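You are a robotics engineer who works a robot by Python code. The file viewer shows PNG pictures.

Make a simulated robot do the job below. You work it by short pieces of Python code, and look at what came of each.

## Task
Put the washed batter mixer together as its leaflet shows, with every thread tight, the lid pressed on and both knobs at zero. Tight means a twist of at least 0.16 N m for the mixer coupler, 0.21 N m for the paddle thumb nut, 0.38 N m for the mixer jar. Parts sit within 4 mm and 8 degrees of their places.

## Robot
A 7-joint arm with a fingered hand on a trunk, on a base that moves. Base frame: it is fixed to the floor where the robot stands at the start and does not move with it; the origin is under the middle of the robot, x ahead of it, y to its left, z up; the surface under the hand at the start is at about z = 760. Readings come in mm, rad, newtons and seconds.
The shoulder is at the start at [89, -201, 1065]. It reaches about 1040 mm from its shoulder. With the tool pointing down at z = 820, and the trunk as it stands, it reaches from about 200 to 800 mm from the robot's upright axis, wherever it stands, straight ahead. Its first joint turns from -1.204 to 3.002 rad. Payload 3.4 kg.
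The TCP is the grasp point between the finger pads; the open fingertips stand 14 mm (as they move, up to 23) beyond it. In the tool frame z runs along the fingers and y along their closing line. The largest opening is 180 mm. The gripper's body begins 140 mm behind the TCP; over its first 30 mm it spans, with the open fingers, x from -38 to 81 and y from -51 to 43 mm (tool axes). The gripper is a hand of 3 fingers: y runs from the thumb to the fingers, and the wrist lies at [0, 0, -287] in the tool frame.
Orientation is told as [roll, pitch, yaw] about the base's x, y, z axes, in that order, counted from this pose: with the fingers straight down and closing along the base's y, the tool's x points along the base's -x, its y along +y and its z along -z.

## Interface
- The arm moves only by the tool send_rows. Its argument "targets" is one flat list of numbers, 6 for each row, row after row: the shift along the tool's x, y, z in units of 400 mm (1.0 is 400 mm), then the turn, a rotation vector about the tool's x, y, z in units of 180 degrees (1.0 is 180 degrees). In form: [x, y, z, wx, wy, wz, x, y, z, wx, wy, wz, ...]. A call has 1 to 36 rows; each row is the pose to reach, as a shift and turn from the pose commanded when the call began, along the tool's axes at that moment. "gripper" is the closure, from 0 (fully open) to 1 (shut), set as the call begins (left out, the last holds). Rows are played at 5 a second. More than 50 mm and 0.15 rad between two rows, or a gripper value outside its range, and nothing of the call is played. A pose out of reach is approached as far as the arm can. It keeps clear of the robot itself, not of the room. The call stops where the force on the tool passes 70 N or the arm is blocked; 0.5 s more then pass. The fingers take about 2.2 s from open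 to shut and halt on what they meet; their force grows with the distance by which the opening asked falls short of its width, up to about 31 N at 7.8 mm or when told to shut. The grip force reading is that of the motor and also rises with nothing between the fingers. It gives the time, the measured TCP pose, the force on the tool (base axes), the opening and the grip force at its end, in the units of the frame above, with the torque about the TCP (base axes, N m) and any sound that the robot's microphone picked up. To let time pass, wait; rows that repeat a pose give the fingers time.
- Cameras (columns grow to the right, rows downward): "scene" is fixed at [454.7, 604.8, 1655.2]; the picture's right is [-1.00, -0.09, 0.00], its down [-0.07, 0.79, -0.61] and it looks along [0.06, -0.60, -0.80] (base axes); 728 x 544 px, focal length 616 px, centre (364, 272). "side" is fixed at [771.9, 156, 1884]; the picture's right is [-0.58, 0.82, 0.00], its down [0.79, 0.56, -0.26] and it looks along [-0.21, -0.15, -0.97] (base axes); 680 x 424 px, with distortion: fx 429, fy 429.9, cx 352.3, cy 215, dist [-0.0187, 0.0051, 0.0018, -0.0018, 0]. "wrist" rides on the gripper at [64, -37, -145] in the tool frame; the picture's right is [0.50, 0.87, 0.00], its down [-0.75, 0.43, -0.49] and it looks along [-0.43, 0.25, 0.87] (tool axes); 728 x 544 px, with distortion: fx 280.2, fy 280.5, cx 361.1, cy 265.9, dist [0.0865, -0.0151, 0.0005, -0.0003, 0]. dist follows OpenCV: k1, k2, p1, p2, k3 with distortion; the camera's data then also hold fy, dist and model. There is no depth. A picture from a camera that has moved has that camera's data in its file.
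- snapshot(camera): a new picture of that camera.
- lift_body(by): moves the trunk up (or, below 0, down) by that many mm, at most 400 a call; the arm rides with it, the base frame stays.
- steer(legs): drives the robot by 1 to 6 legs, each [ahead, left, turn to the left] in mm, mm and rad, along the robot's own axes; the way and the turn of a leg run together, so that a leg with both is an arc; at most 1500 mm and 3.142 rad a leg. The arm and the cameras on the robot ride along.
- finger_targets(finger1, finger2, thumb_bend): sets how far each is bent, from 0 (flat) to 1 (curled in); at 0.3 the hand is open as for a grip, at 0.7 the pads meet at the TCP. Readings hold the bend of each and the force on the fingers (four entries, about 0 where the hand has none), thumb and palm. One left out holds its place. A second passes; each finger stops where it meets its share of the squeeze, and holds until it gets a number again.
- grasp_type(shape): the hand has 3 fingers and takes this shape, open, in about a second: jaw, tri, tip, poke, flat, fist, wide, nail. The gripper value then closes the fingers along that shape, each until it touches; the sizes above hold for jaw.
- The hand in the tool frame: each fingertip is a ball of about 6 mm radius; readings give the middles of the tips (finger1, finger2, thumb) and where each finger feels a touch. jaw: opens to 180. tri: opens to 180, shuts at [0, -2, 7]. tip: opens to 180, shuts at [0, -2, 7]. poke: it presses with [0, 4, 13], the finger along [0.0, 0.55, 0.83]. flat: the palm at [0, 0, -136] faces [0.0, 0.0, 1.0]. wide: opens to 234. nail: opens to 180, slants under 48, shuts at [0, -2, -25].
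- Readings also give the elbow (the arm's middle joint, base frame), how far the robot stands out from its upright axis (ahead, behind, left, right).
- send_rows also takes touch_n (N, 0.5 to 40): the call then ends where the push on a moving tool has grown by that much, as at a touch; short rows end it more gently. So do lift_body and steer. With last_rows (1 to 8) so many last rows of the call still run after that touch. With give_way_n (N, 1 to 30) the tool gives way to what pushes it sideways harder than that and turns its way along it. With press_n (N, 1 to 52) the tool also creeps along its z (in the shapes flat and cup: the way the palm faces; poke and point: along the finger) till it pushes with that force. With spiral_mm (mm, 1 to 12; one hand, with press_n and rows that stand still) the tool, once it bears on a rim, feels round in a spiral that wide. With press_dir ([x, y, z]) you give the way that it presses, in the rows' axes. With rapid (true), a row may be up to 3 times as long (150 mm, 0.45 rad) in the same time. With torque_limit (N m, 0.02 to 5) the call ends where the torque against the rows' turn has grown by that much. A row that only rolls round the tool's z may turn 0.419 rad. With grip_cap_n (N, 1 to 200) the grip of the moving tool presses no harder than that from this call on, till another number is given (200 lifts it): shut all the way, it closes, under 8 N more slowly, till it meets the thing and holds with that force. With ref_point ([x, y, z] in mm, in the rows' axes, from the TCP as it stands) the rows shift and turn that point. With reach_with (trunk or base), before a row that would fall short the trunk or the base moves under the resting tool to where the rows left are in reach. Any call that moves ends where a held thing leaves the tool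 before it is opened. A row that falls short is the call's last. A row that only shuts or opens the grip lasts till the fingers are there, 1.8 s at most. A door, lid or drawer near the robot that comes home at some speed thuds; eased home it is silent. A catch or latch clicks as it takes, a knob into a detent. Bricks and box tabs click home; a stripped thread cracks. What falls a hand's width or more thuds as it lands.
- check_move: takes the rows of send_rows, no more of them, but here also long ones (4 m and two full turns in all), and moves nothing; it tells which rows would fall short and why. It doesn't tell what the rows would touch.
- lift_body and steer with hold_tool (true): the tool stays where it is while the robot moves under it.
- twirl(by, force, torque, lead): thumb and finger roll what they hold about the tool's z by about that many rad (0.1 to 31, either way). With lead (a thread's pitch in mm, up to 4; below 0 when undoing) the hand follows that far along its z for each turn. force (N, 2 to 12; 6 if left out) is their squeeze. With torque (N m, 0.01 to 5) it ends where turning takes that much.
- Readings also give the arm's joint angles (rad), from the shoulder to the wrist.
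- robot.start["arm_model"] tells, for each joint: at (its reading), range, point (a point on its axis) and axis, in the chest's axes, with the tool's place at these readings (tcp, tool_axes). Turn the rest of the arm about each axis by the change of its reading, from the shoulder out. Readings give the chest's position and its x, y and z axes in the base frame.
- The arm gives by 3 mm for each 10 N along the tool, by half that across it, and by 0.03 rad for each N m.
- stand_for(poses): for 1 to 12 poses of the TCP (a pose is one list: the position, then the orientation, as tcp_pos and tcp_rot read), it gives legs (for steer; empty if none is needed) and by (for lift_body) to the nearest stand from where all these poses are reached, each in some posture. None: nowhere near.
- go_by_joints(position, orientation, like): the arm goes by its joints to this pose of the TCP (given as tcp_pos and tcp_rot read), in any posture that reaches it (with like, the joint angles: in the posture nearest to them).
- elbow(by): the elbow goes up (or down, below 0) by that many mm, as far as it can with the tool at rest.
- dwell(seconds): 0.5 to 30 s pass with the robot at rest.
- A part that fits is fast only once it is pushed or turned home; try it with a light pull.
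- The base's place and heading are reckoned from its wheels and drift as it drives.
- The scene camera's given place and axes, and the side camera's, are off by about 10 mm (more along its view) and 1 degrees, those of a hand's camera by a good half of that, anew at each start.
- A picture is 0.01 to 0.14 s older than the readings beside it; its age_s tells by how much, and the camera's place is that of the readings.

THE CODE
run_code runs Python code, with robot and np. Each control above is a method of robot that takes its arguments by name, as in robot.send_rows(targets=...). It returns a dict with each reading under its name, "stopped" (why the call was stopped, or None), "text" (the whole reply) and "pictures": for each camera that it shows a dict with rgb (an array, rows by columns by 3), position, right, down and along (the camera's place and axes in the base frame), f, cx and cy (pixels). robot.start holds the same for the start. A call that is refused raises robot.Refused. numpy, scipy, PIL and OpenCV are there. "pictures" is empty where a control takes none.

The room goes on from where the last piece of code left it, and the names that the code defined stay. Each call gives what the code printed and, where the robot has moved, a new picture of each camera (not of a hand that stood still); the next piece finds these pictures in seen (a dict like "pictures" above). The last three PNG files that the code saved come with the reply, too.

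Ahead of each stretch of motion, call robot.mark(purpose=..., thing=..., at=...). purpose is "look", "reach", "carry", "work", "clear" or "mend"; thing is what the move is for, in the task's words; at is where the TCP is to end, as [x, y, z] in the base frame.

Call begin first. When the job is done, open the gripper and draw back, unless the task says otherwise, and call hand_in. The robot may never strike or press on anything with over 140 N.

Request:
begin()

```text
The code runs in /workdir/runs/start0.
t: 0.0
tcp_pos: [497.1, -18.0, 1126.7]
tcp_rot: [0.0, 0.0, 0.0]
force: [-0.1, 0.2, 0.4]
wrist_torque: [0.02, -0.01, 0.01]
finger_gap: 179.9
finger_force: 0.1
shape: jaw
bend: [0.3, 0.3, 0.3]
finger forces: [0.0, 0.0, 0.1, 0.0, 0.1, 0.0]
fingertips: [[83.0, 48.0, 6.5], [-82.5, 48.6, 6.3], [-0.5, -96.1, 7.9]]
joint angles: [2.299, 0.414, -1.176, 1.761, 2.185, -2.009, 0.01]
elbow: [402.6, -329.2, 1248.2]
trunk travel left (down, up): [-175.0, 367.0]
robot x, y, heading: [-2.1, -1.2, -0.005]
stands out: [590.0, 256.0, 239.0, 408.0]
chest position: [72.7, -2.8, 1068.0]
chest axes: [[0.9722, 0.0007, -0.2343], [0.0, 1.0, 0.0029], [0.2343, -0.0028, 0.9722]]
at 0 s; pictures: scene, wrist, side
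```

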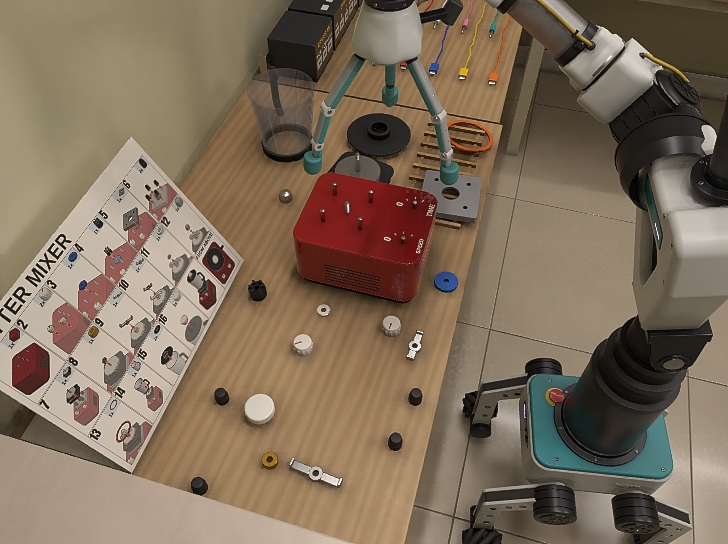

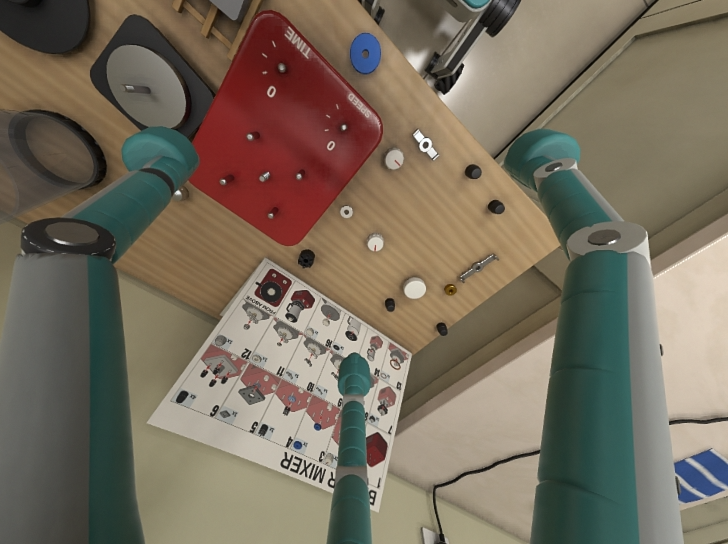

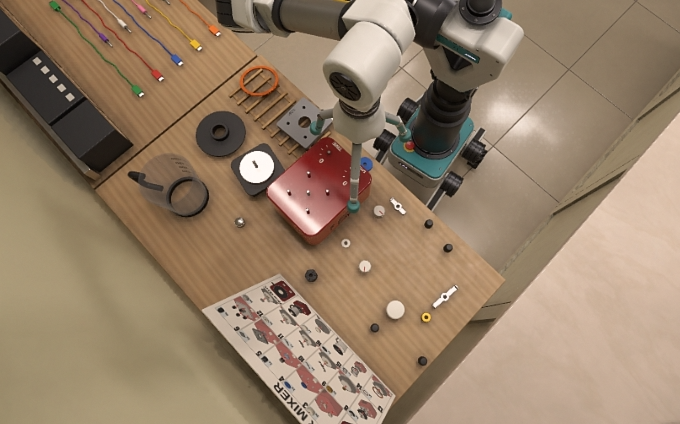

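```python
import cv2, json
from PIL import Image
S=robot.start
print(S.keys())
for k,v in S['pictures'].items():
    print(k,{a:(b if a!='rgb' else b.shape) for a,b in v.items()})
print(S['arm_model'])
print(S['text'])
def crop(pic,box,scale=4,name='c.png',interp=cv2.INTER_CUBIC):
    im=pic['rgb'] if isinstance(pic,dict) else pic
    x0,y0,x1,y1=box
    c=cv2.resize(np.ascontiguousarray(im[y0:y1,x0:x1]),None,fx=scale,fy=scale,interpolation=interp)
    Image.fromarray(c).save(name); return c
P0=S['pictures']
crop(P0['scene'],(0,130,250,480),4,'a.png')
c=crop(P0['wrist'],(140,250,420,520),4,'b.png'); Image.fromarray(c[::-1,::-1]).save('b.png')
crop(P0['scene'],(180,50,510,510),3,'c.png')
```

```text
dict_keys(['stopped', 'text', 't', 'tcp_pos', 'tcp_rot', 'force', 'wrist_torque', 'finger_gap', 'finger_force', 'shape', 'bend', 'finger forces', 'fingertips', 'joint angles', 'elbow', 'trunk travel left (down, up)', 'robot x, y, heading', 'stands out', 'chest position', 'chest axes', 'pictures', 'arm_model'])
scene {'position': array([ 454.7,  604.8, 1655.2]), 'right': array([-0.9958, -0.0921,  0.    ]), 'down': array([-0.0732,  0.7917, -0.6065]), 'along': array([ 0.0558, -0.6039, -0.7951]), 'f': 615.7, 'cx': 364.0, 'cy': 272.0, 'age_s': 0.111, 'rgb': (544, 728, 3)}
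wrist {'position': array([ 434.6,  -54.7, 1272.2]), 'right': array([-5.005e-01,  8.657e-01,  8.000e-04]), 'down': array([0.7537, 0.4353, 0.4924]), 'along': array([ 0.426 ,  0.2471, -0.8703]), 'f': 280.2, 'cx': 361.1, 'cy': 265.9, 'fy': 280.5, 'dist': array([ 0.0865, -0.0151,  0.0005, -0.0003,  0.    ]), 'model': 'radial', 'age_s': 0.113, 'rgb': (544, 728, 3)}
side {'position': array([ 771.9,  156. , 1884. ]), 'right': array([-0.5757,  0.8177,  0.    ]), 'down': array([ 0.7893,  0.5557, -0.261 ]), 'along': array([-0.2134, -0.1503, -0.9653]), 'f': 429.0, 'cx': 352.3, 'cy': 215.0, 'fy': 429.9, 'dist': array([-0.0187,  0.0051,  0.0018, -0.0018,  0.    ]), 'model': 'radial', 'age_s': 0.106, 'rgb': (424, 680, 3)}
{'at': [2.2993, 0.41434, -1.17722, 1.76156, 2.18533, -2.00887, 0.0103], 'range': [[-1.15192, 2.96706], [-0.40143, 2.56563], [-2.56563, 2.56563], [0.03491, 2.51327], [-2.86234, 2.86234], [-2.00713, 2.00713], [-3.00197, 3.00197]], 'point': [[15.2, -123.0, 0.2], [15.2, -197.9, 0.4], [93.7, -244.2, 71.2], [277.5, -325.1, 253.5], [286.7, -229.5, 322.2], [324.9, -9.6, 435.9], [337.9, -9.8, 382.5]], 'axis': [[-0.0007, -1.0, 0.0028], [0.669, -0.0025, -0.7433], [0.6801, -0.4013, 0.6135], [-0.7328, -0.3489, 0.5842], [-0.1089, 0.9076, 0.4055], [0.9713, 0.0104, 0.2376], [0.2376, -0.0049, -0.9713]], 'slides': [False, False, False, False, False, False, False], 'tcp': [393.1, -11.0, 156.9], 'tool_axes': [[-0.9714, 0.0, -0.2377], [0.0011, 1.0, -0.0048], [0.2376, -0.0049, -0.9713]]}
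t: 0.0
tcp_pos: [497.1, -18.0, 1126.7]
tcp_rot: [0.0, 0.0, 0.0]
force: [-0.1, 0.2, 0.4]
wrist_torque: [0.02, -0.01, 0.01]
finger_gap: 179.9
finger_force: 0.1
shape: jaw
bend: [0.3, 0.3, 0.3]
finger forces: [0.0, 0.0, 0.1, 0.0, 0.1, 0.0]
fingertips: [[83.0, 48.0, 6.5], [-82.5, 48.6, 6.3], [-0.5, -96.1, 7.9]]
joint angles: [2.299, 0.414, -1.176, 1.761, 2.185, -2.009, 0.01]
elbow: [402.6, -329.2, 1248.2]
trunk travel left (down, up): [-175.0, 367.0]
robot x, y, heading: [-2.1, -1.2, -0.005]
stands out: [590.0, 256.0, 239.0, 408.0]
chest position: [72.7, -2.8, 1068.0]
chest axes: [[0.9722, 0.0007, -0.2343], [0.0, 1.0, 0.0029], [0.2343, -0.0028, 0.9722]]
at 0 s; pictures: a.png, b.png, c.png
```

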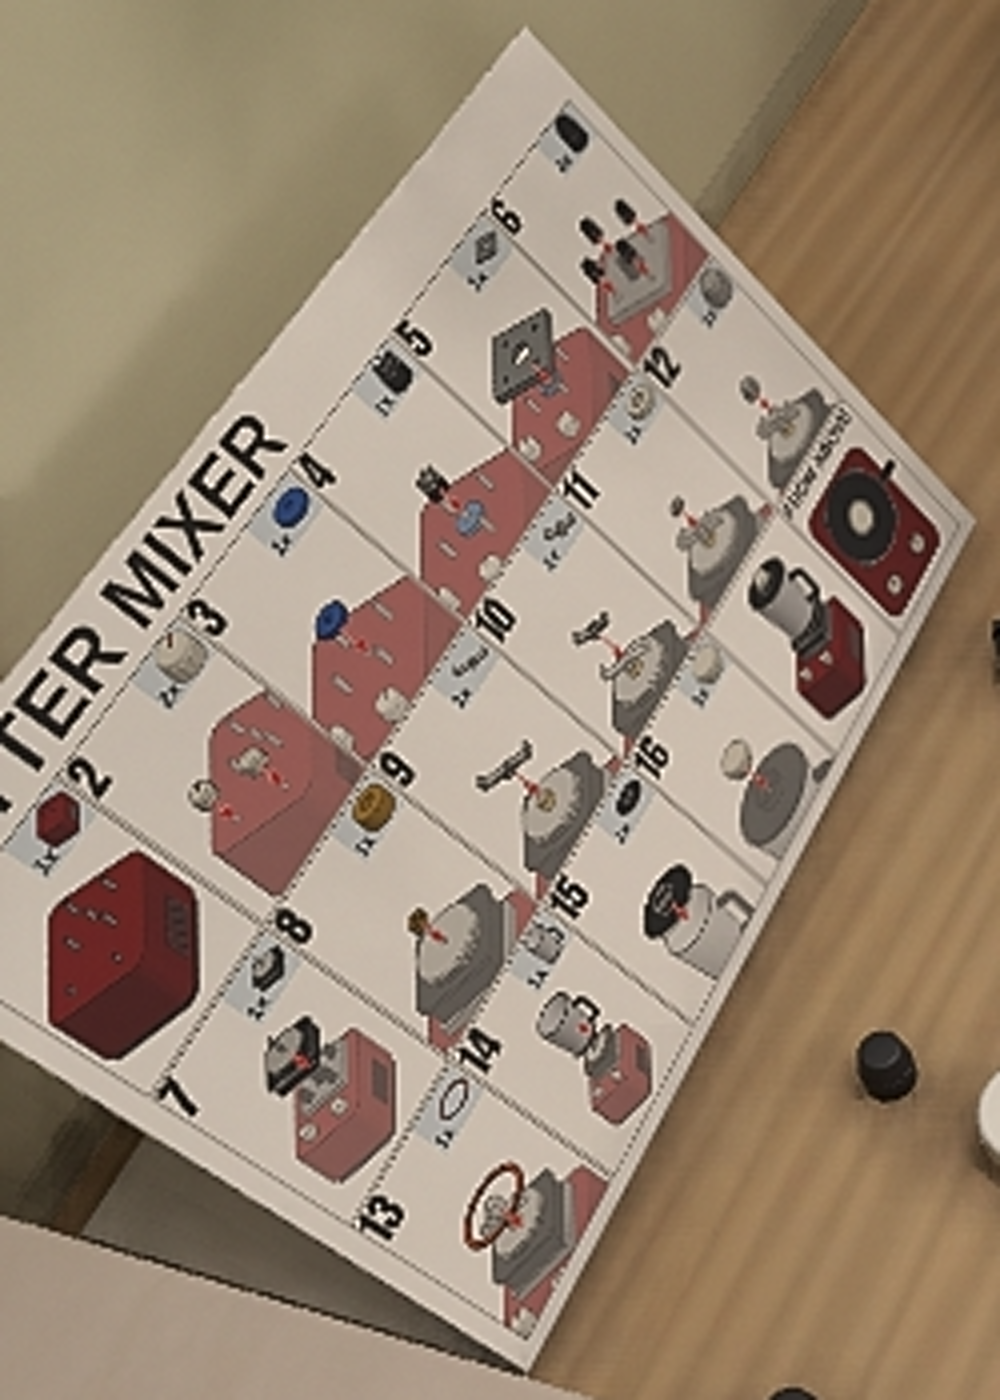

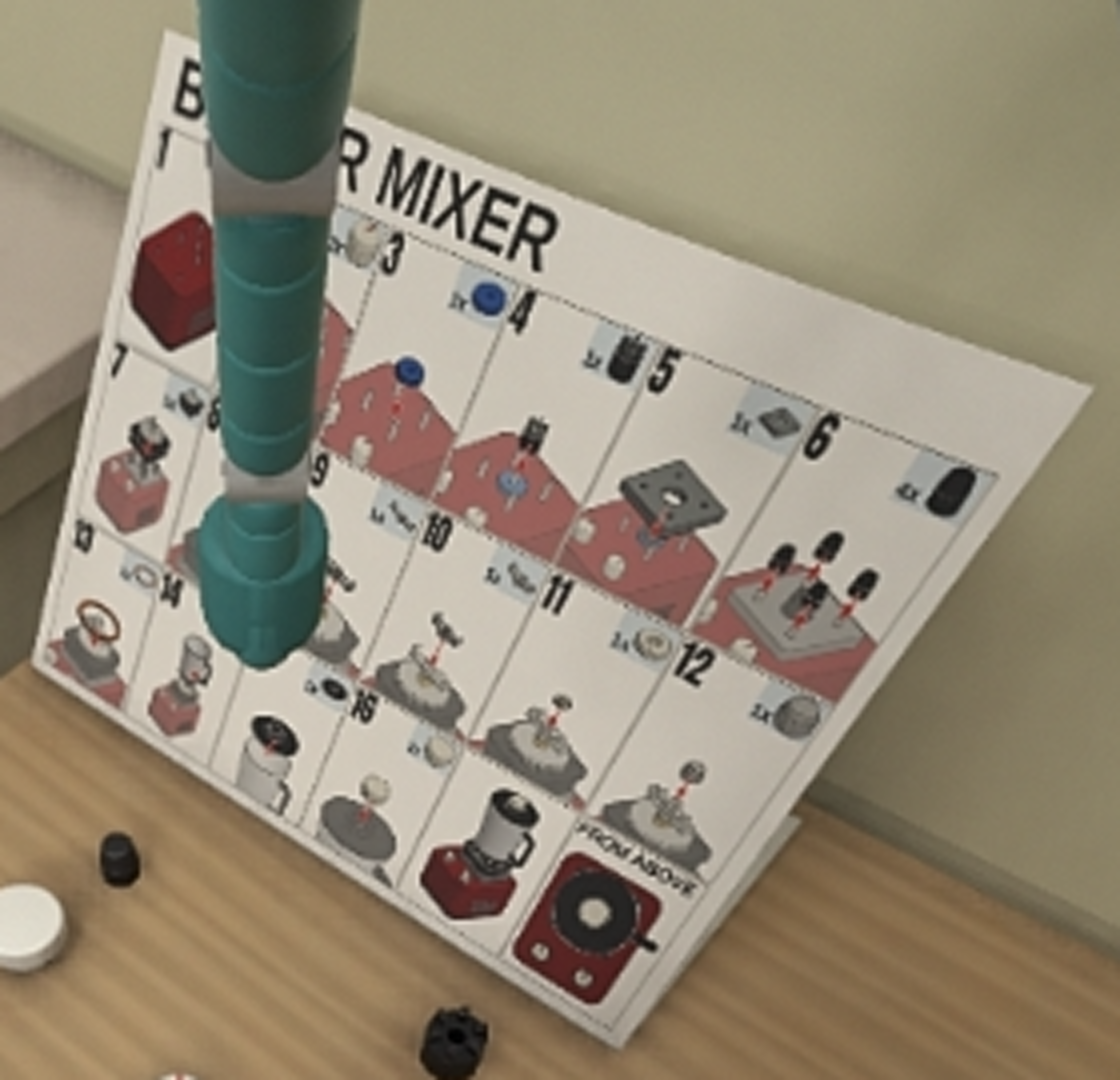

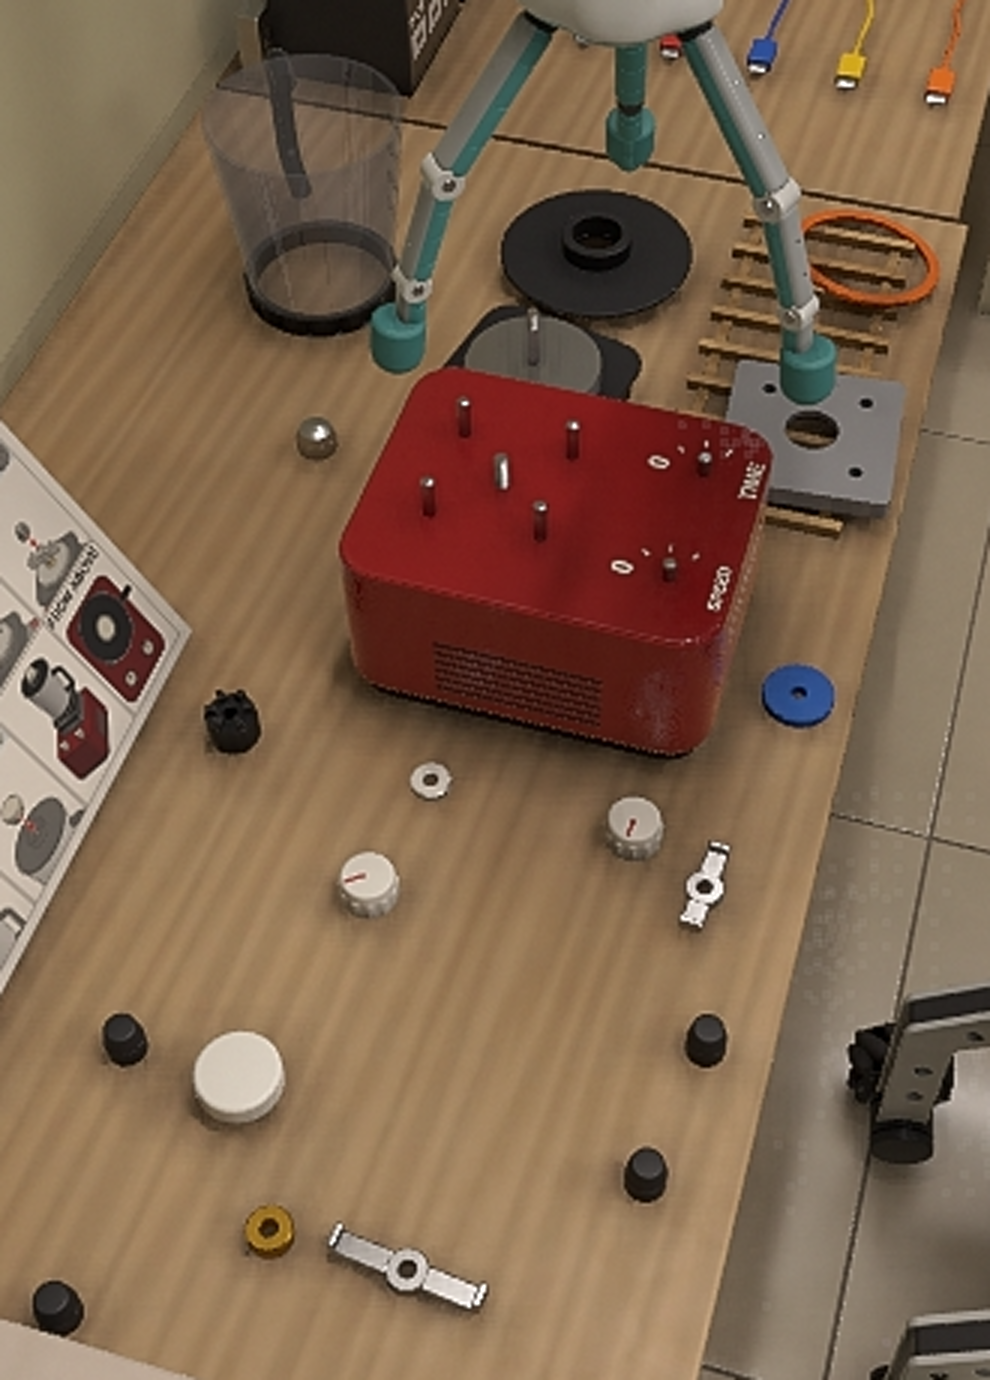

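```python
import time
def snap(cam,n=1):
    ps=[]
    for i in range(n):
        r=robot.snapshot(camera=cam)
        ps.append(r['pictures'][cam])
    p=dict(ps[-1]); p['rgb']=np.clip(np.mean([q['rgb'].astype(np.float32) for q in ps],0)+0.5,0,255).astype(np.uint8)
    return p
t0=time.time()
A={c:snap(c,6) for c in ['scene','wrist','side']}
print(time.time()-t0)
def Kd(p):
    K=np.array([[p['f'],0,p['cx']],[0,p.get('fy',p['f']),p['cy']],[0,0,1.]])
    d=np.array(p.get('dist',np.zeros(5)),float)
    return K,d
def Rcam(p): return np.array([p['right'],p['down'],p['along']],float)
def proj(p,X):
    X=np.atleast_2d(np.array(X,float)); K,d=Kd(p)
    Xc=(X-p['position'])@Rcam(p).T
    x=Xc[:,0]/Xc[:,2]; y=Xc[:,1]/Xc[:,2]; r2=x*x+y*y
    k=1+d[0]*r2+d[1]*r2*r2+d[4]*r2**3
    xd=x*k+2*d[2]*x*y+d[3]*(r2+2*x*x); yd=y*k+d[2]*(r2+2*y*y)+2*d[3]*x*y
    return np.stack([K[0,0]*xd+K[0,2],K[1,1]*yd+K[1,2]],1)
def ray(p,uv):
    K,d=Kd(p); uv=np.array(uv,float).reshape(-1,1,2)
    xy=cv2.undistortPointsIter(uv,K,d,None,None,(cv2.TERM_CRITERIA_COUNT|cv2.TERM_CRITERIA_EPS,100,1e-10)).reshape(-1,2)
    v=np.c_[xy,np.ones(len(xy))]@Rcam(p)
    return v/np.linalg.norm(v,axis=1)[:,None]
def onz(p,uv,z):
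    v=ray(p,uv); t=(z-p['position'][2])/v[:,2]
    return (p['position']+v*t[:,None]).squeeze()
def tri(obs):
    M=np.zeros((3,3));b=np.zeros(3)
    for p,uv in obs:
        v=ray(p,uv)[0];N=np.eye(3)-np.outer(v,v);M+=N;b+=N@p['position']
    X=np.linalg.solve(M,b)
    return X,[np.round(proj(p,X)[0]-uv,1) for p,uv in obs]
for nm,o in dict(tr=[(A['scene'],(131.5,137)),(A['wrist'],(147,423))],br=[(A['scene'],(243.5,260.5)),(A['wrist'],(265,258)),(A['side'],(281,274))],bl=[(A['scene'],(132,472)),(A['wrist'],(412,354))]).items():
    print(nm,tri(o))
```

```text
11.859689474105835
tr (array([ 884.01846292, -106.44146347, 1031.89911128]), [array([-2.4, -5.4]), array([ 7.9, -5.7])])
br (array([756.12236437, -83.94523357, 760.99660106]), [array([-6.9, -2. ]), array([ 4.2, -3. ]), array([-0.2, -2.6])])
bl (array([826.12589626, 322.72305256, 768.64900691]), [array([-4.3, -2.6]), array([ 2. , -2.2])])
at 0 s; pictures: none, as the robot has not moved
```

```python
def undist_pts(p,uv):
    K,d=Kd(p); return cv2.undistortPoints(np.array(uv,float).reshape(-1,1,2),K,d).reshape(-1,2)
def rectify(p,src,dst,size,interp=cv2.INTER_LANCZOS4):
    s=undist_pts(p,src); H,_=cv2.findHomography(np.array(dst,float),s)
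    xx,yy=np.meshgrid(np.arange(size[0]),np.arange(size[1]))
    q=np.stack([xx,yy,np.ones_like(xx)],-1).reshape(-1,3)@H.T
    q=q/q[:,2:]
    uv=proj(p,q@Rcam(p)+p['position']) if False else None
    K,d=Kd(p); x=q[:,0];y=q[:,1];r2=x*x+y*y
    k=1+d[0]*r2+d[1]*r2*r2
    xd=x*k+2*d[2]*x*y+d[3]*(r2+2*x*x); yd=y*k+d[2]*(r2+2*y*y)+2*d[3]*x*y
    mx=(K[0,0]*xd+K[0,2]).reshape(size[1],size[0]).astype(np.float32); my=(K[1,1]*yd+K[1,2]).reshape(size[1],size[0]).astype(np.float32)
    return cv2.remap(p['rgb'],mx,my,interp)
W,Hh=1800,1300
# scene: corners tr, br, bl + a point on left edge
crop(A['scene'],(0,280,160,480),6,'a.png')
r=rectify(A['wrist'],[(378.5,513),(147,423),(265,258),(411.5,354)],[(0,0),(W,0),(W,Hh),(0,Hh)],(W,Hh))
Image.fromarray(r).save('b.png')
# estimate tl in scene by line intersection
def inter(a,b,c,d):
    l1=np.cross([*a,1],[*b,1]);l2=np.cross([*c,1],[*d,1]);x=np.cross(l1,l2);return x[:2]/x[2]
tl=inter((131.5,137),(0,299),(132,472),(0,390))
print(tl)
r=rectify(A['scene'],[tl,(131.5,137),(243.5,260.5),(132,472)],[(0,0),(W,0),(W,Hh),(0,Hh)],(W,Hh))
Image.fromarray(r).save('c.png')
```

```text
[-49.10554295 359.4950415 ]
at 0 s; pictures: a.png, b.png, c.png
```

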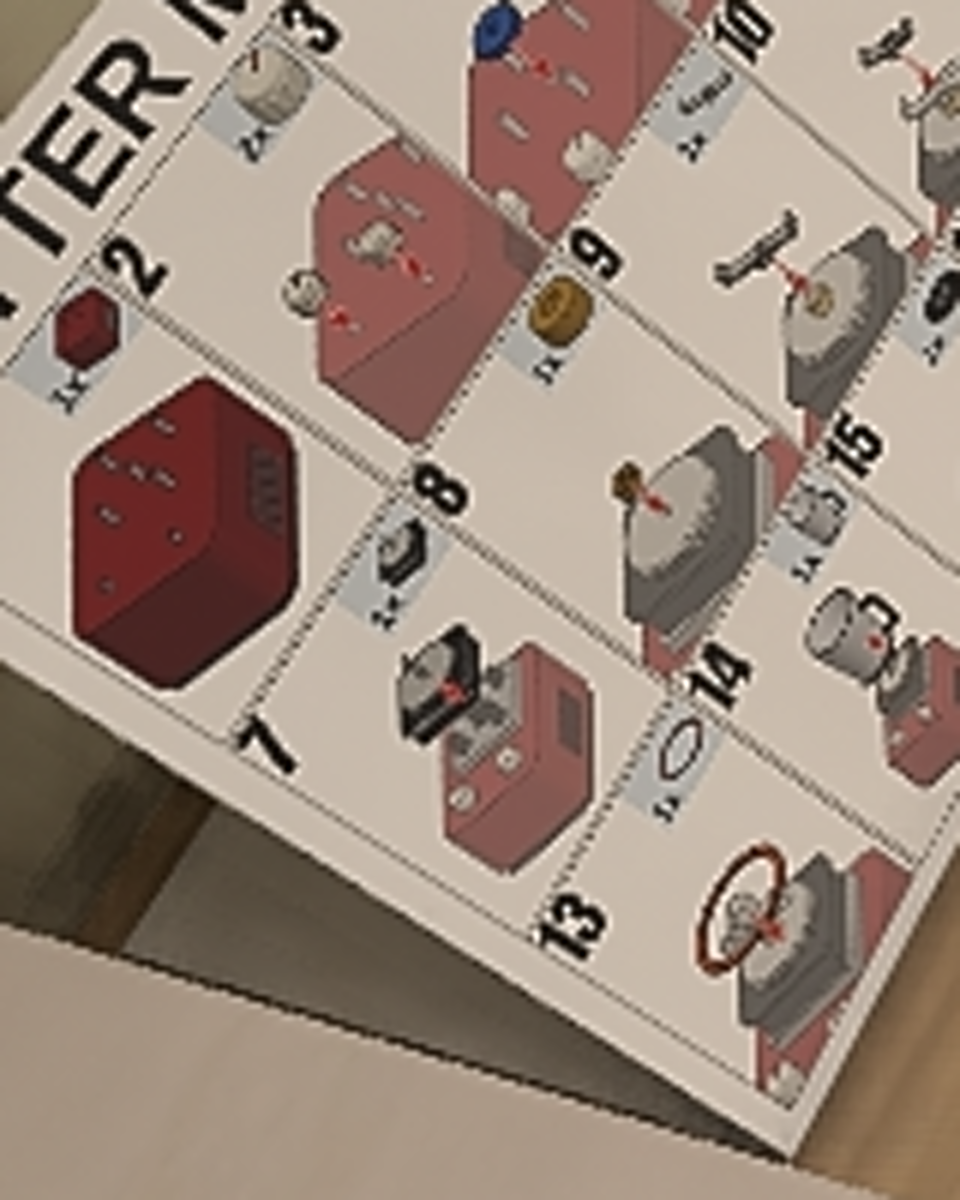

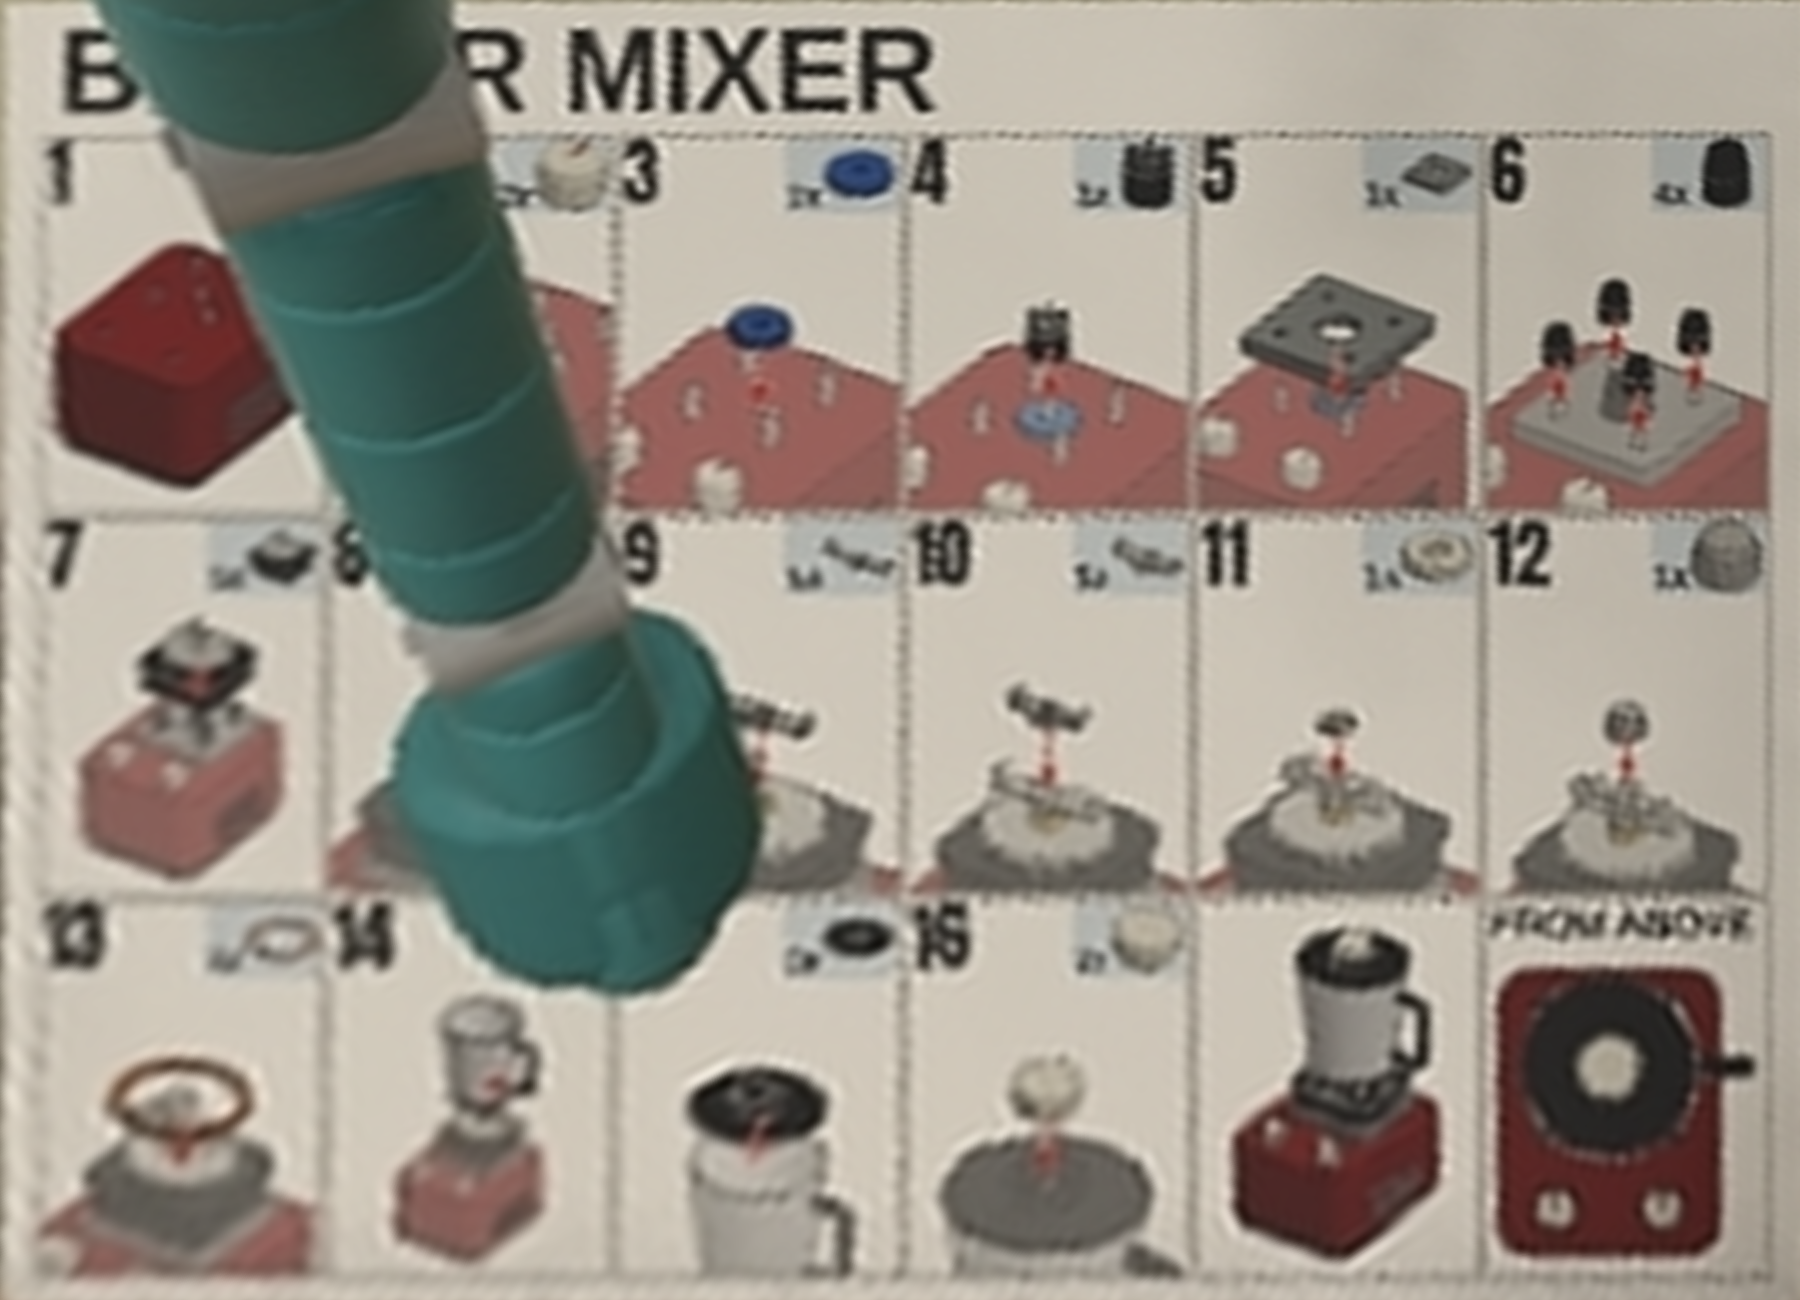

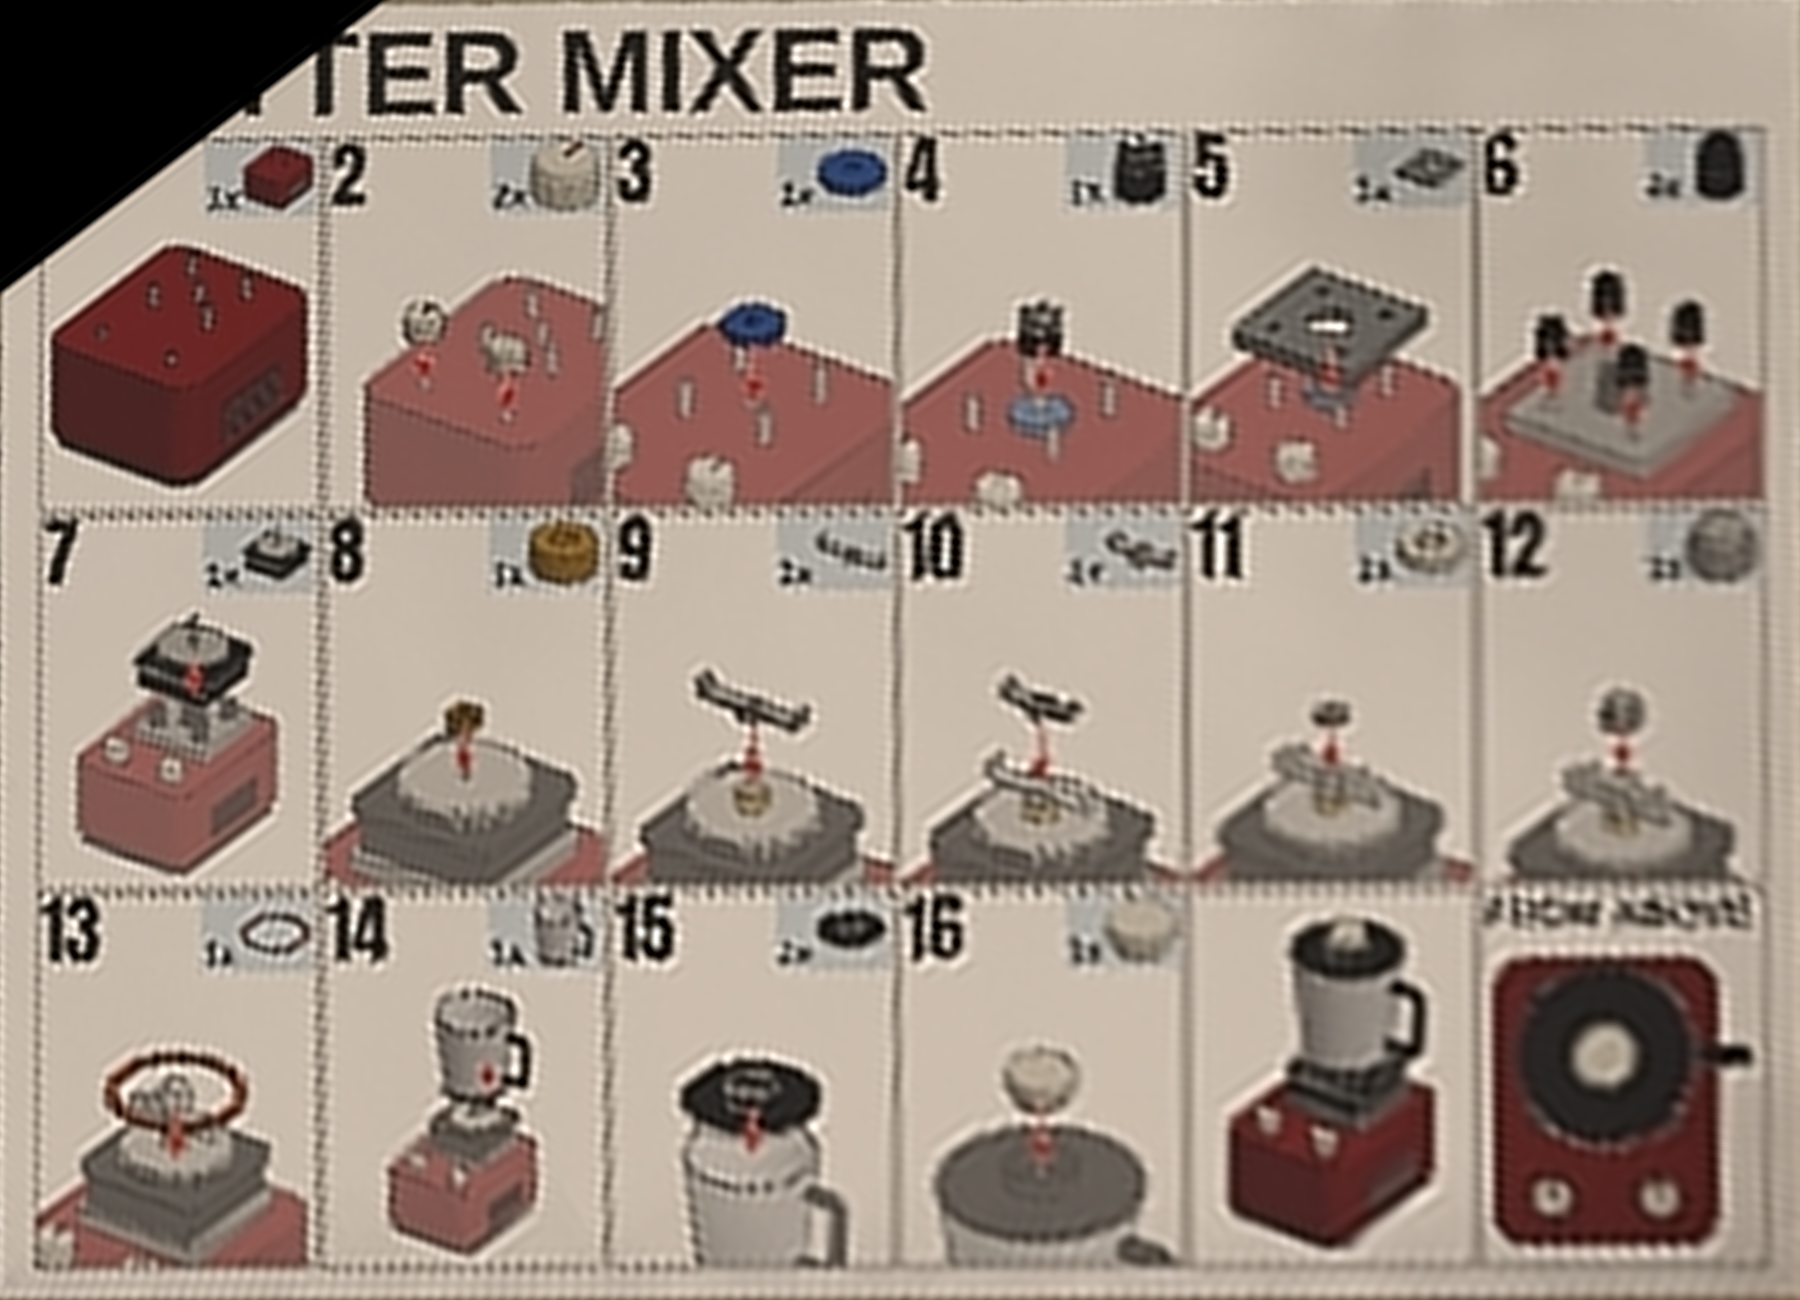

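```python
crop(A['wrist'],(170,0,400,280),5,'a.png')
crop(A['wrist'],(320,110,520,350),6,'b.png')
crop(A['side'],(110,50,480,380),4,'c.png')
```

```text
at 0 s; pictures: a.png, b.png, c.png
```

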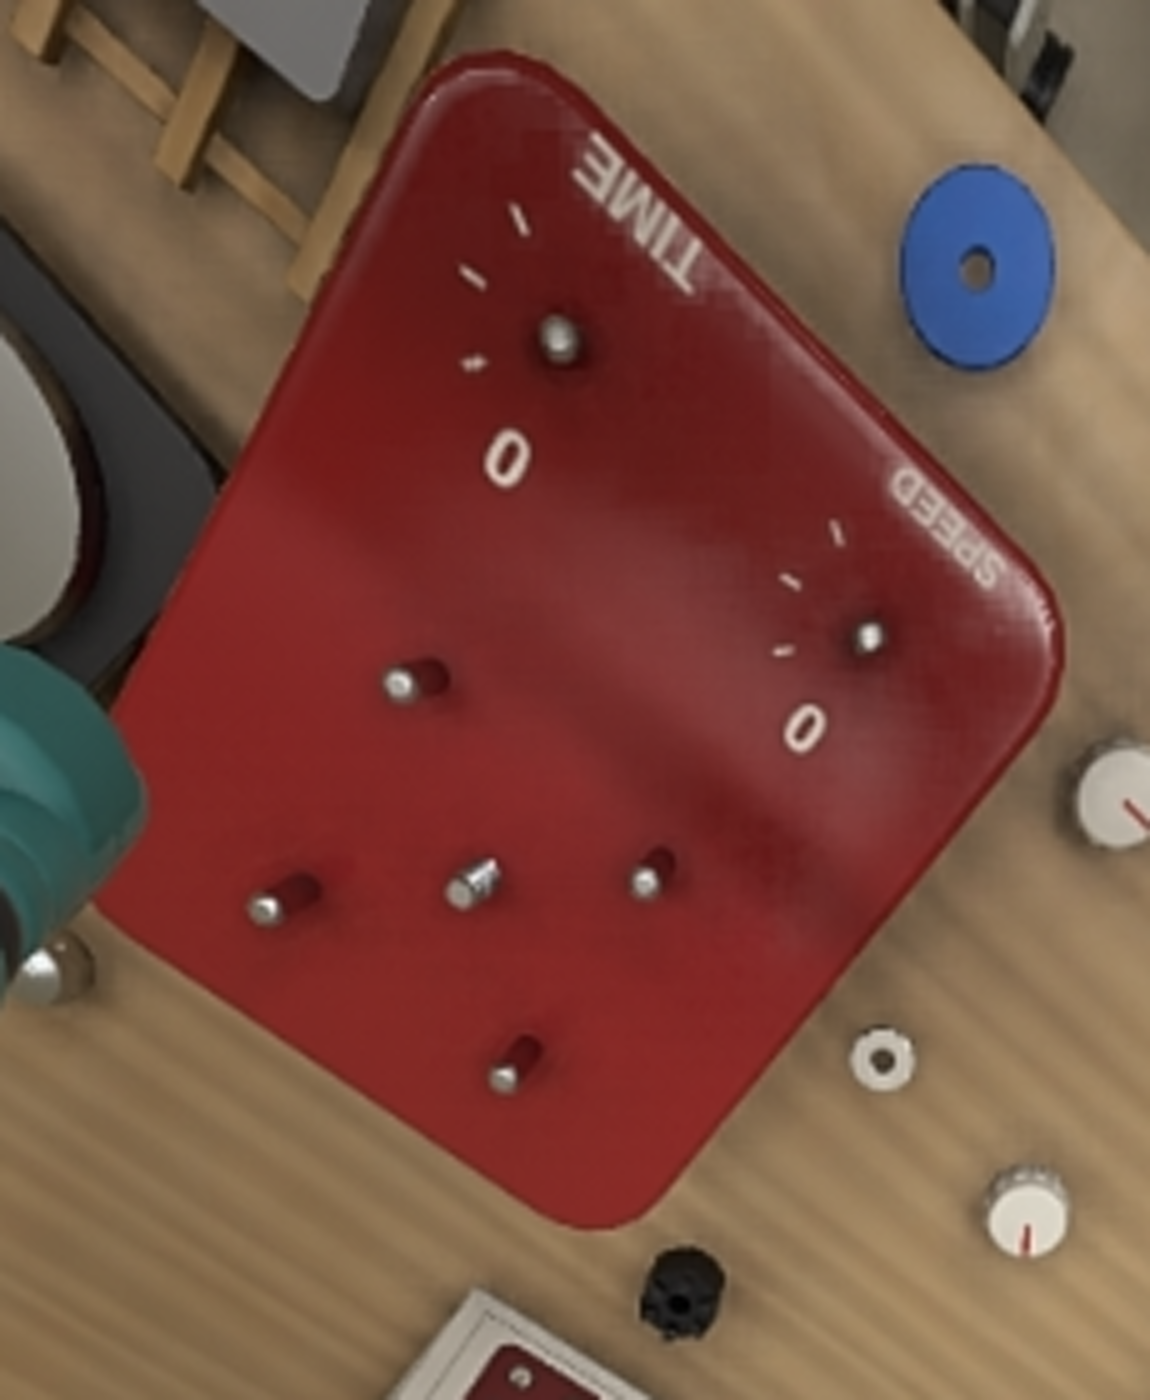

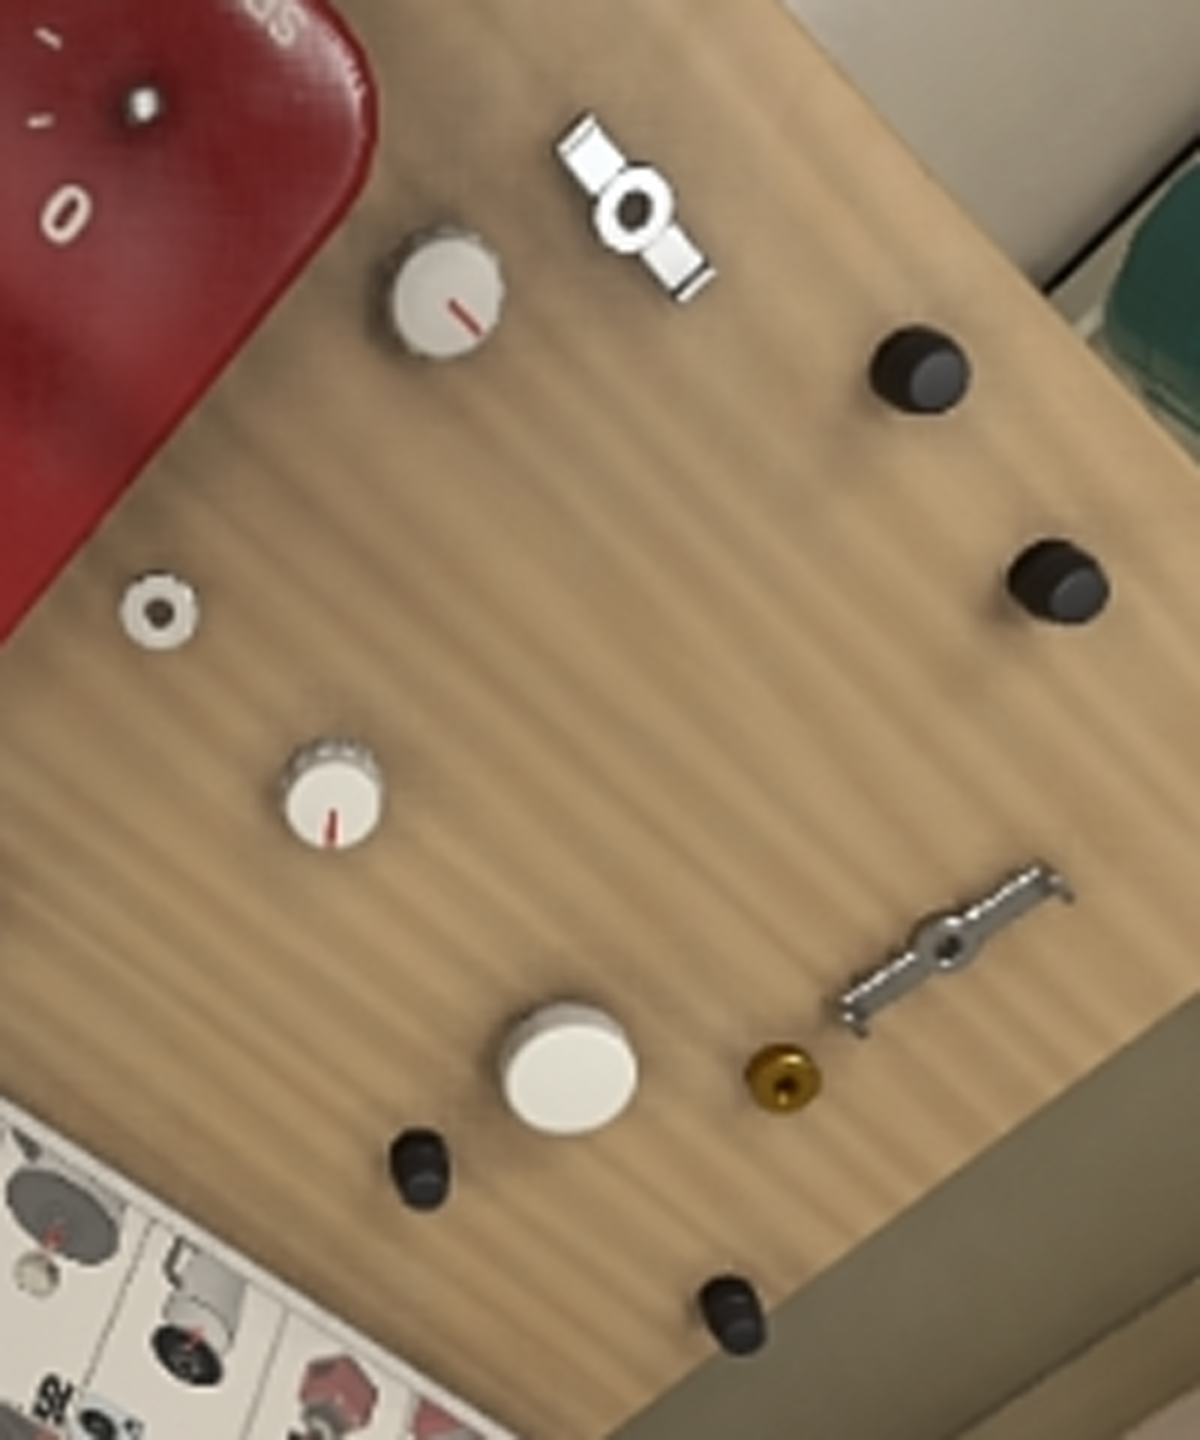

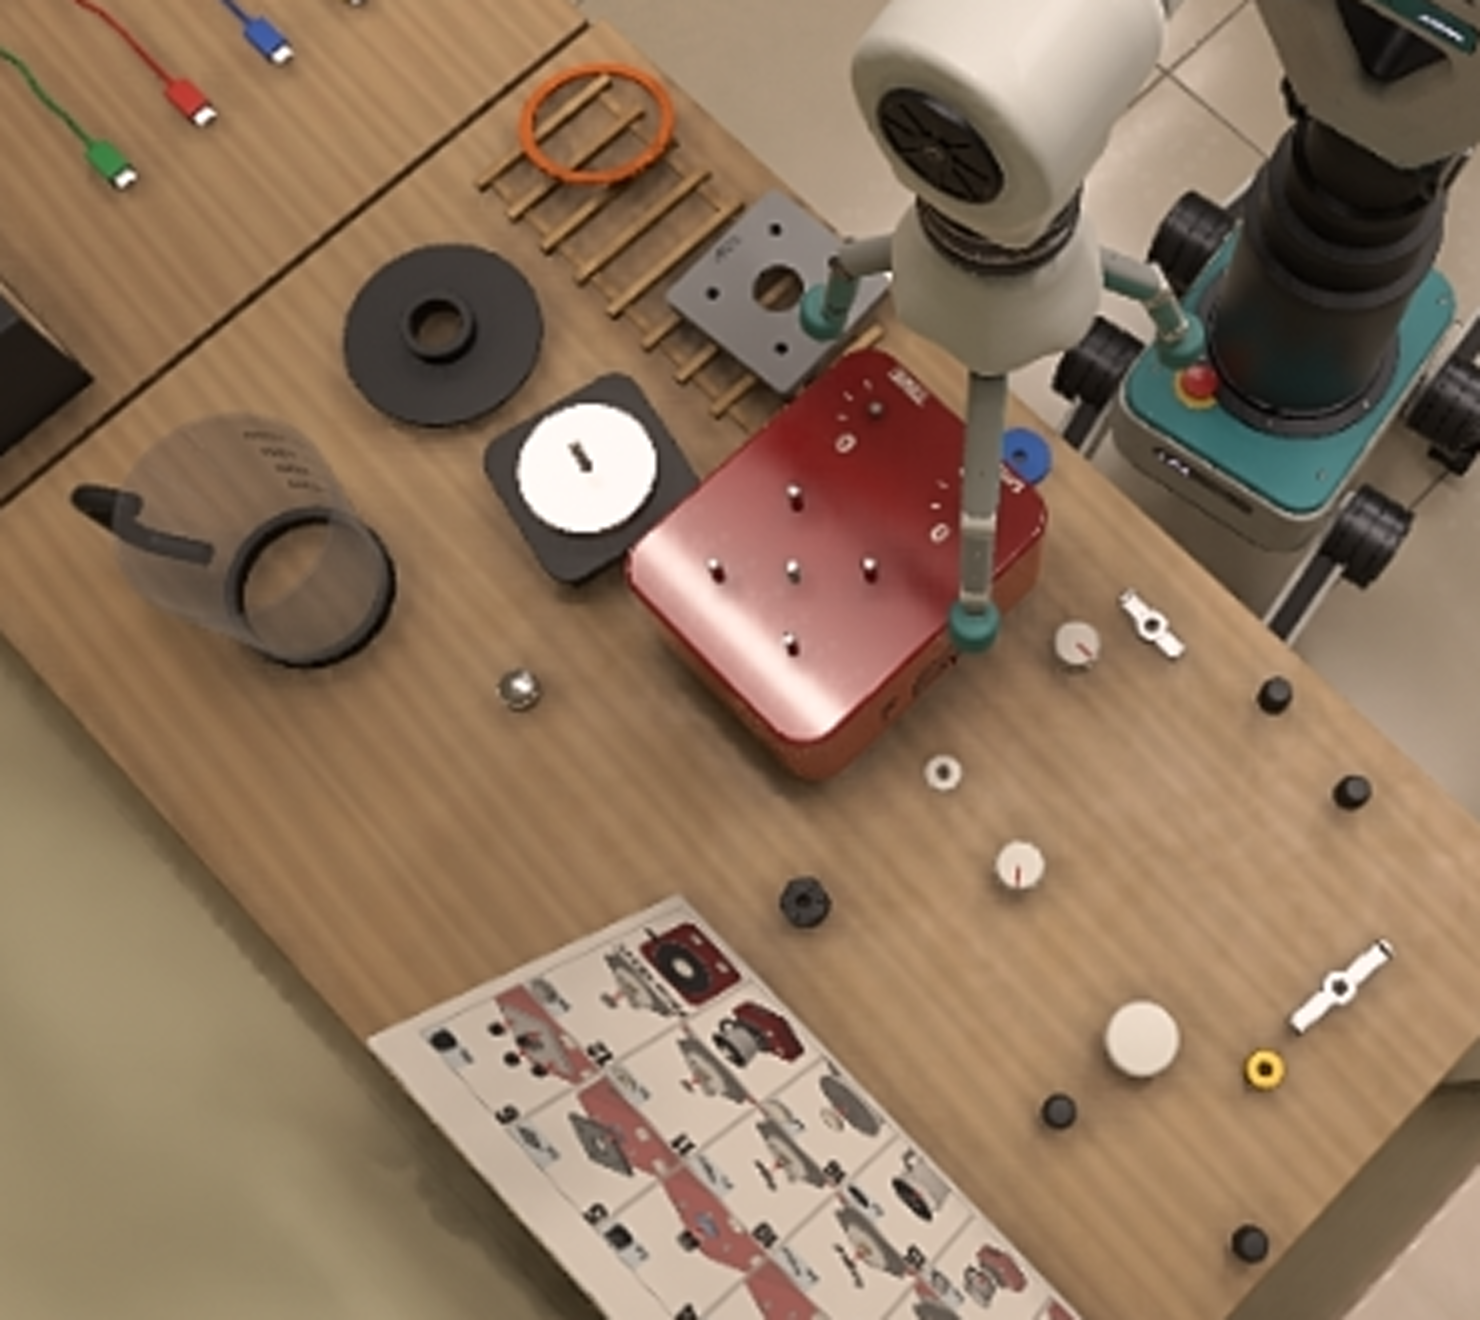

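```python
crop(A['wrist'],(0,0,260,230),5,'a.png')
crop(A['scene'],(235,55,505,235),6,'b.png')
crop(A['scene'],(240,160,470,370),6,'c.png')
```

```text
at 0 s; pictures: a.png, b.png, c.png
```

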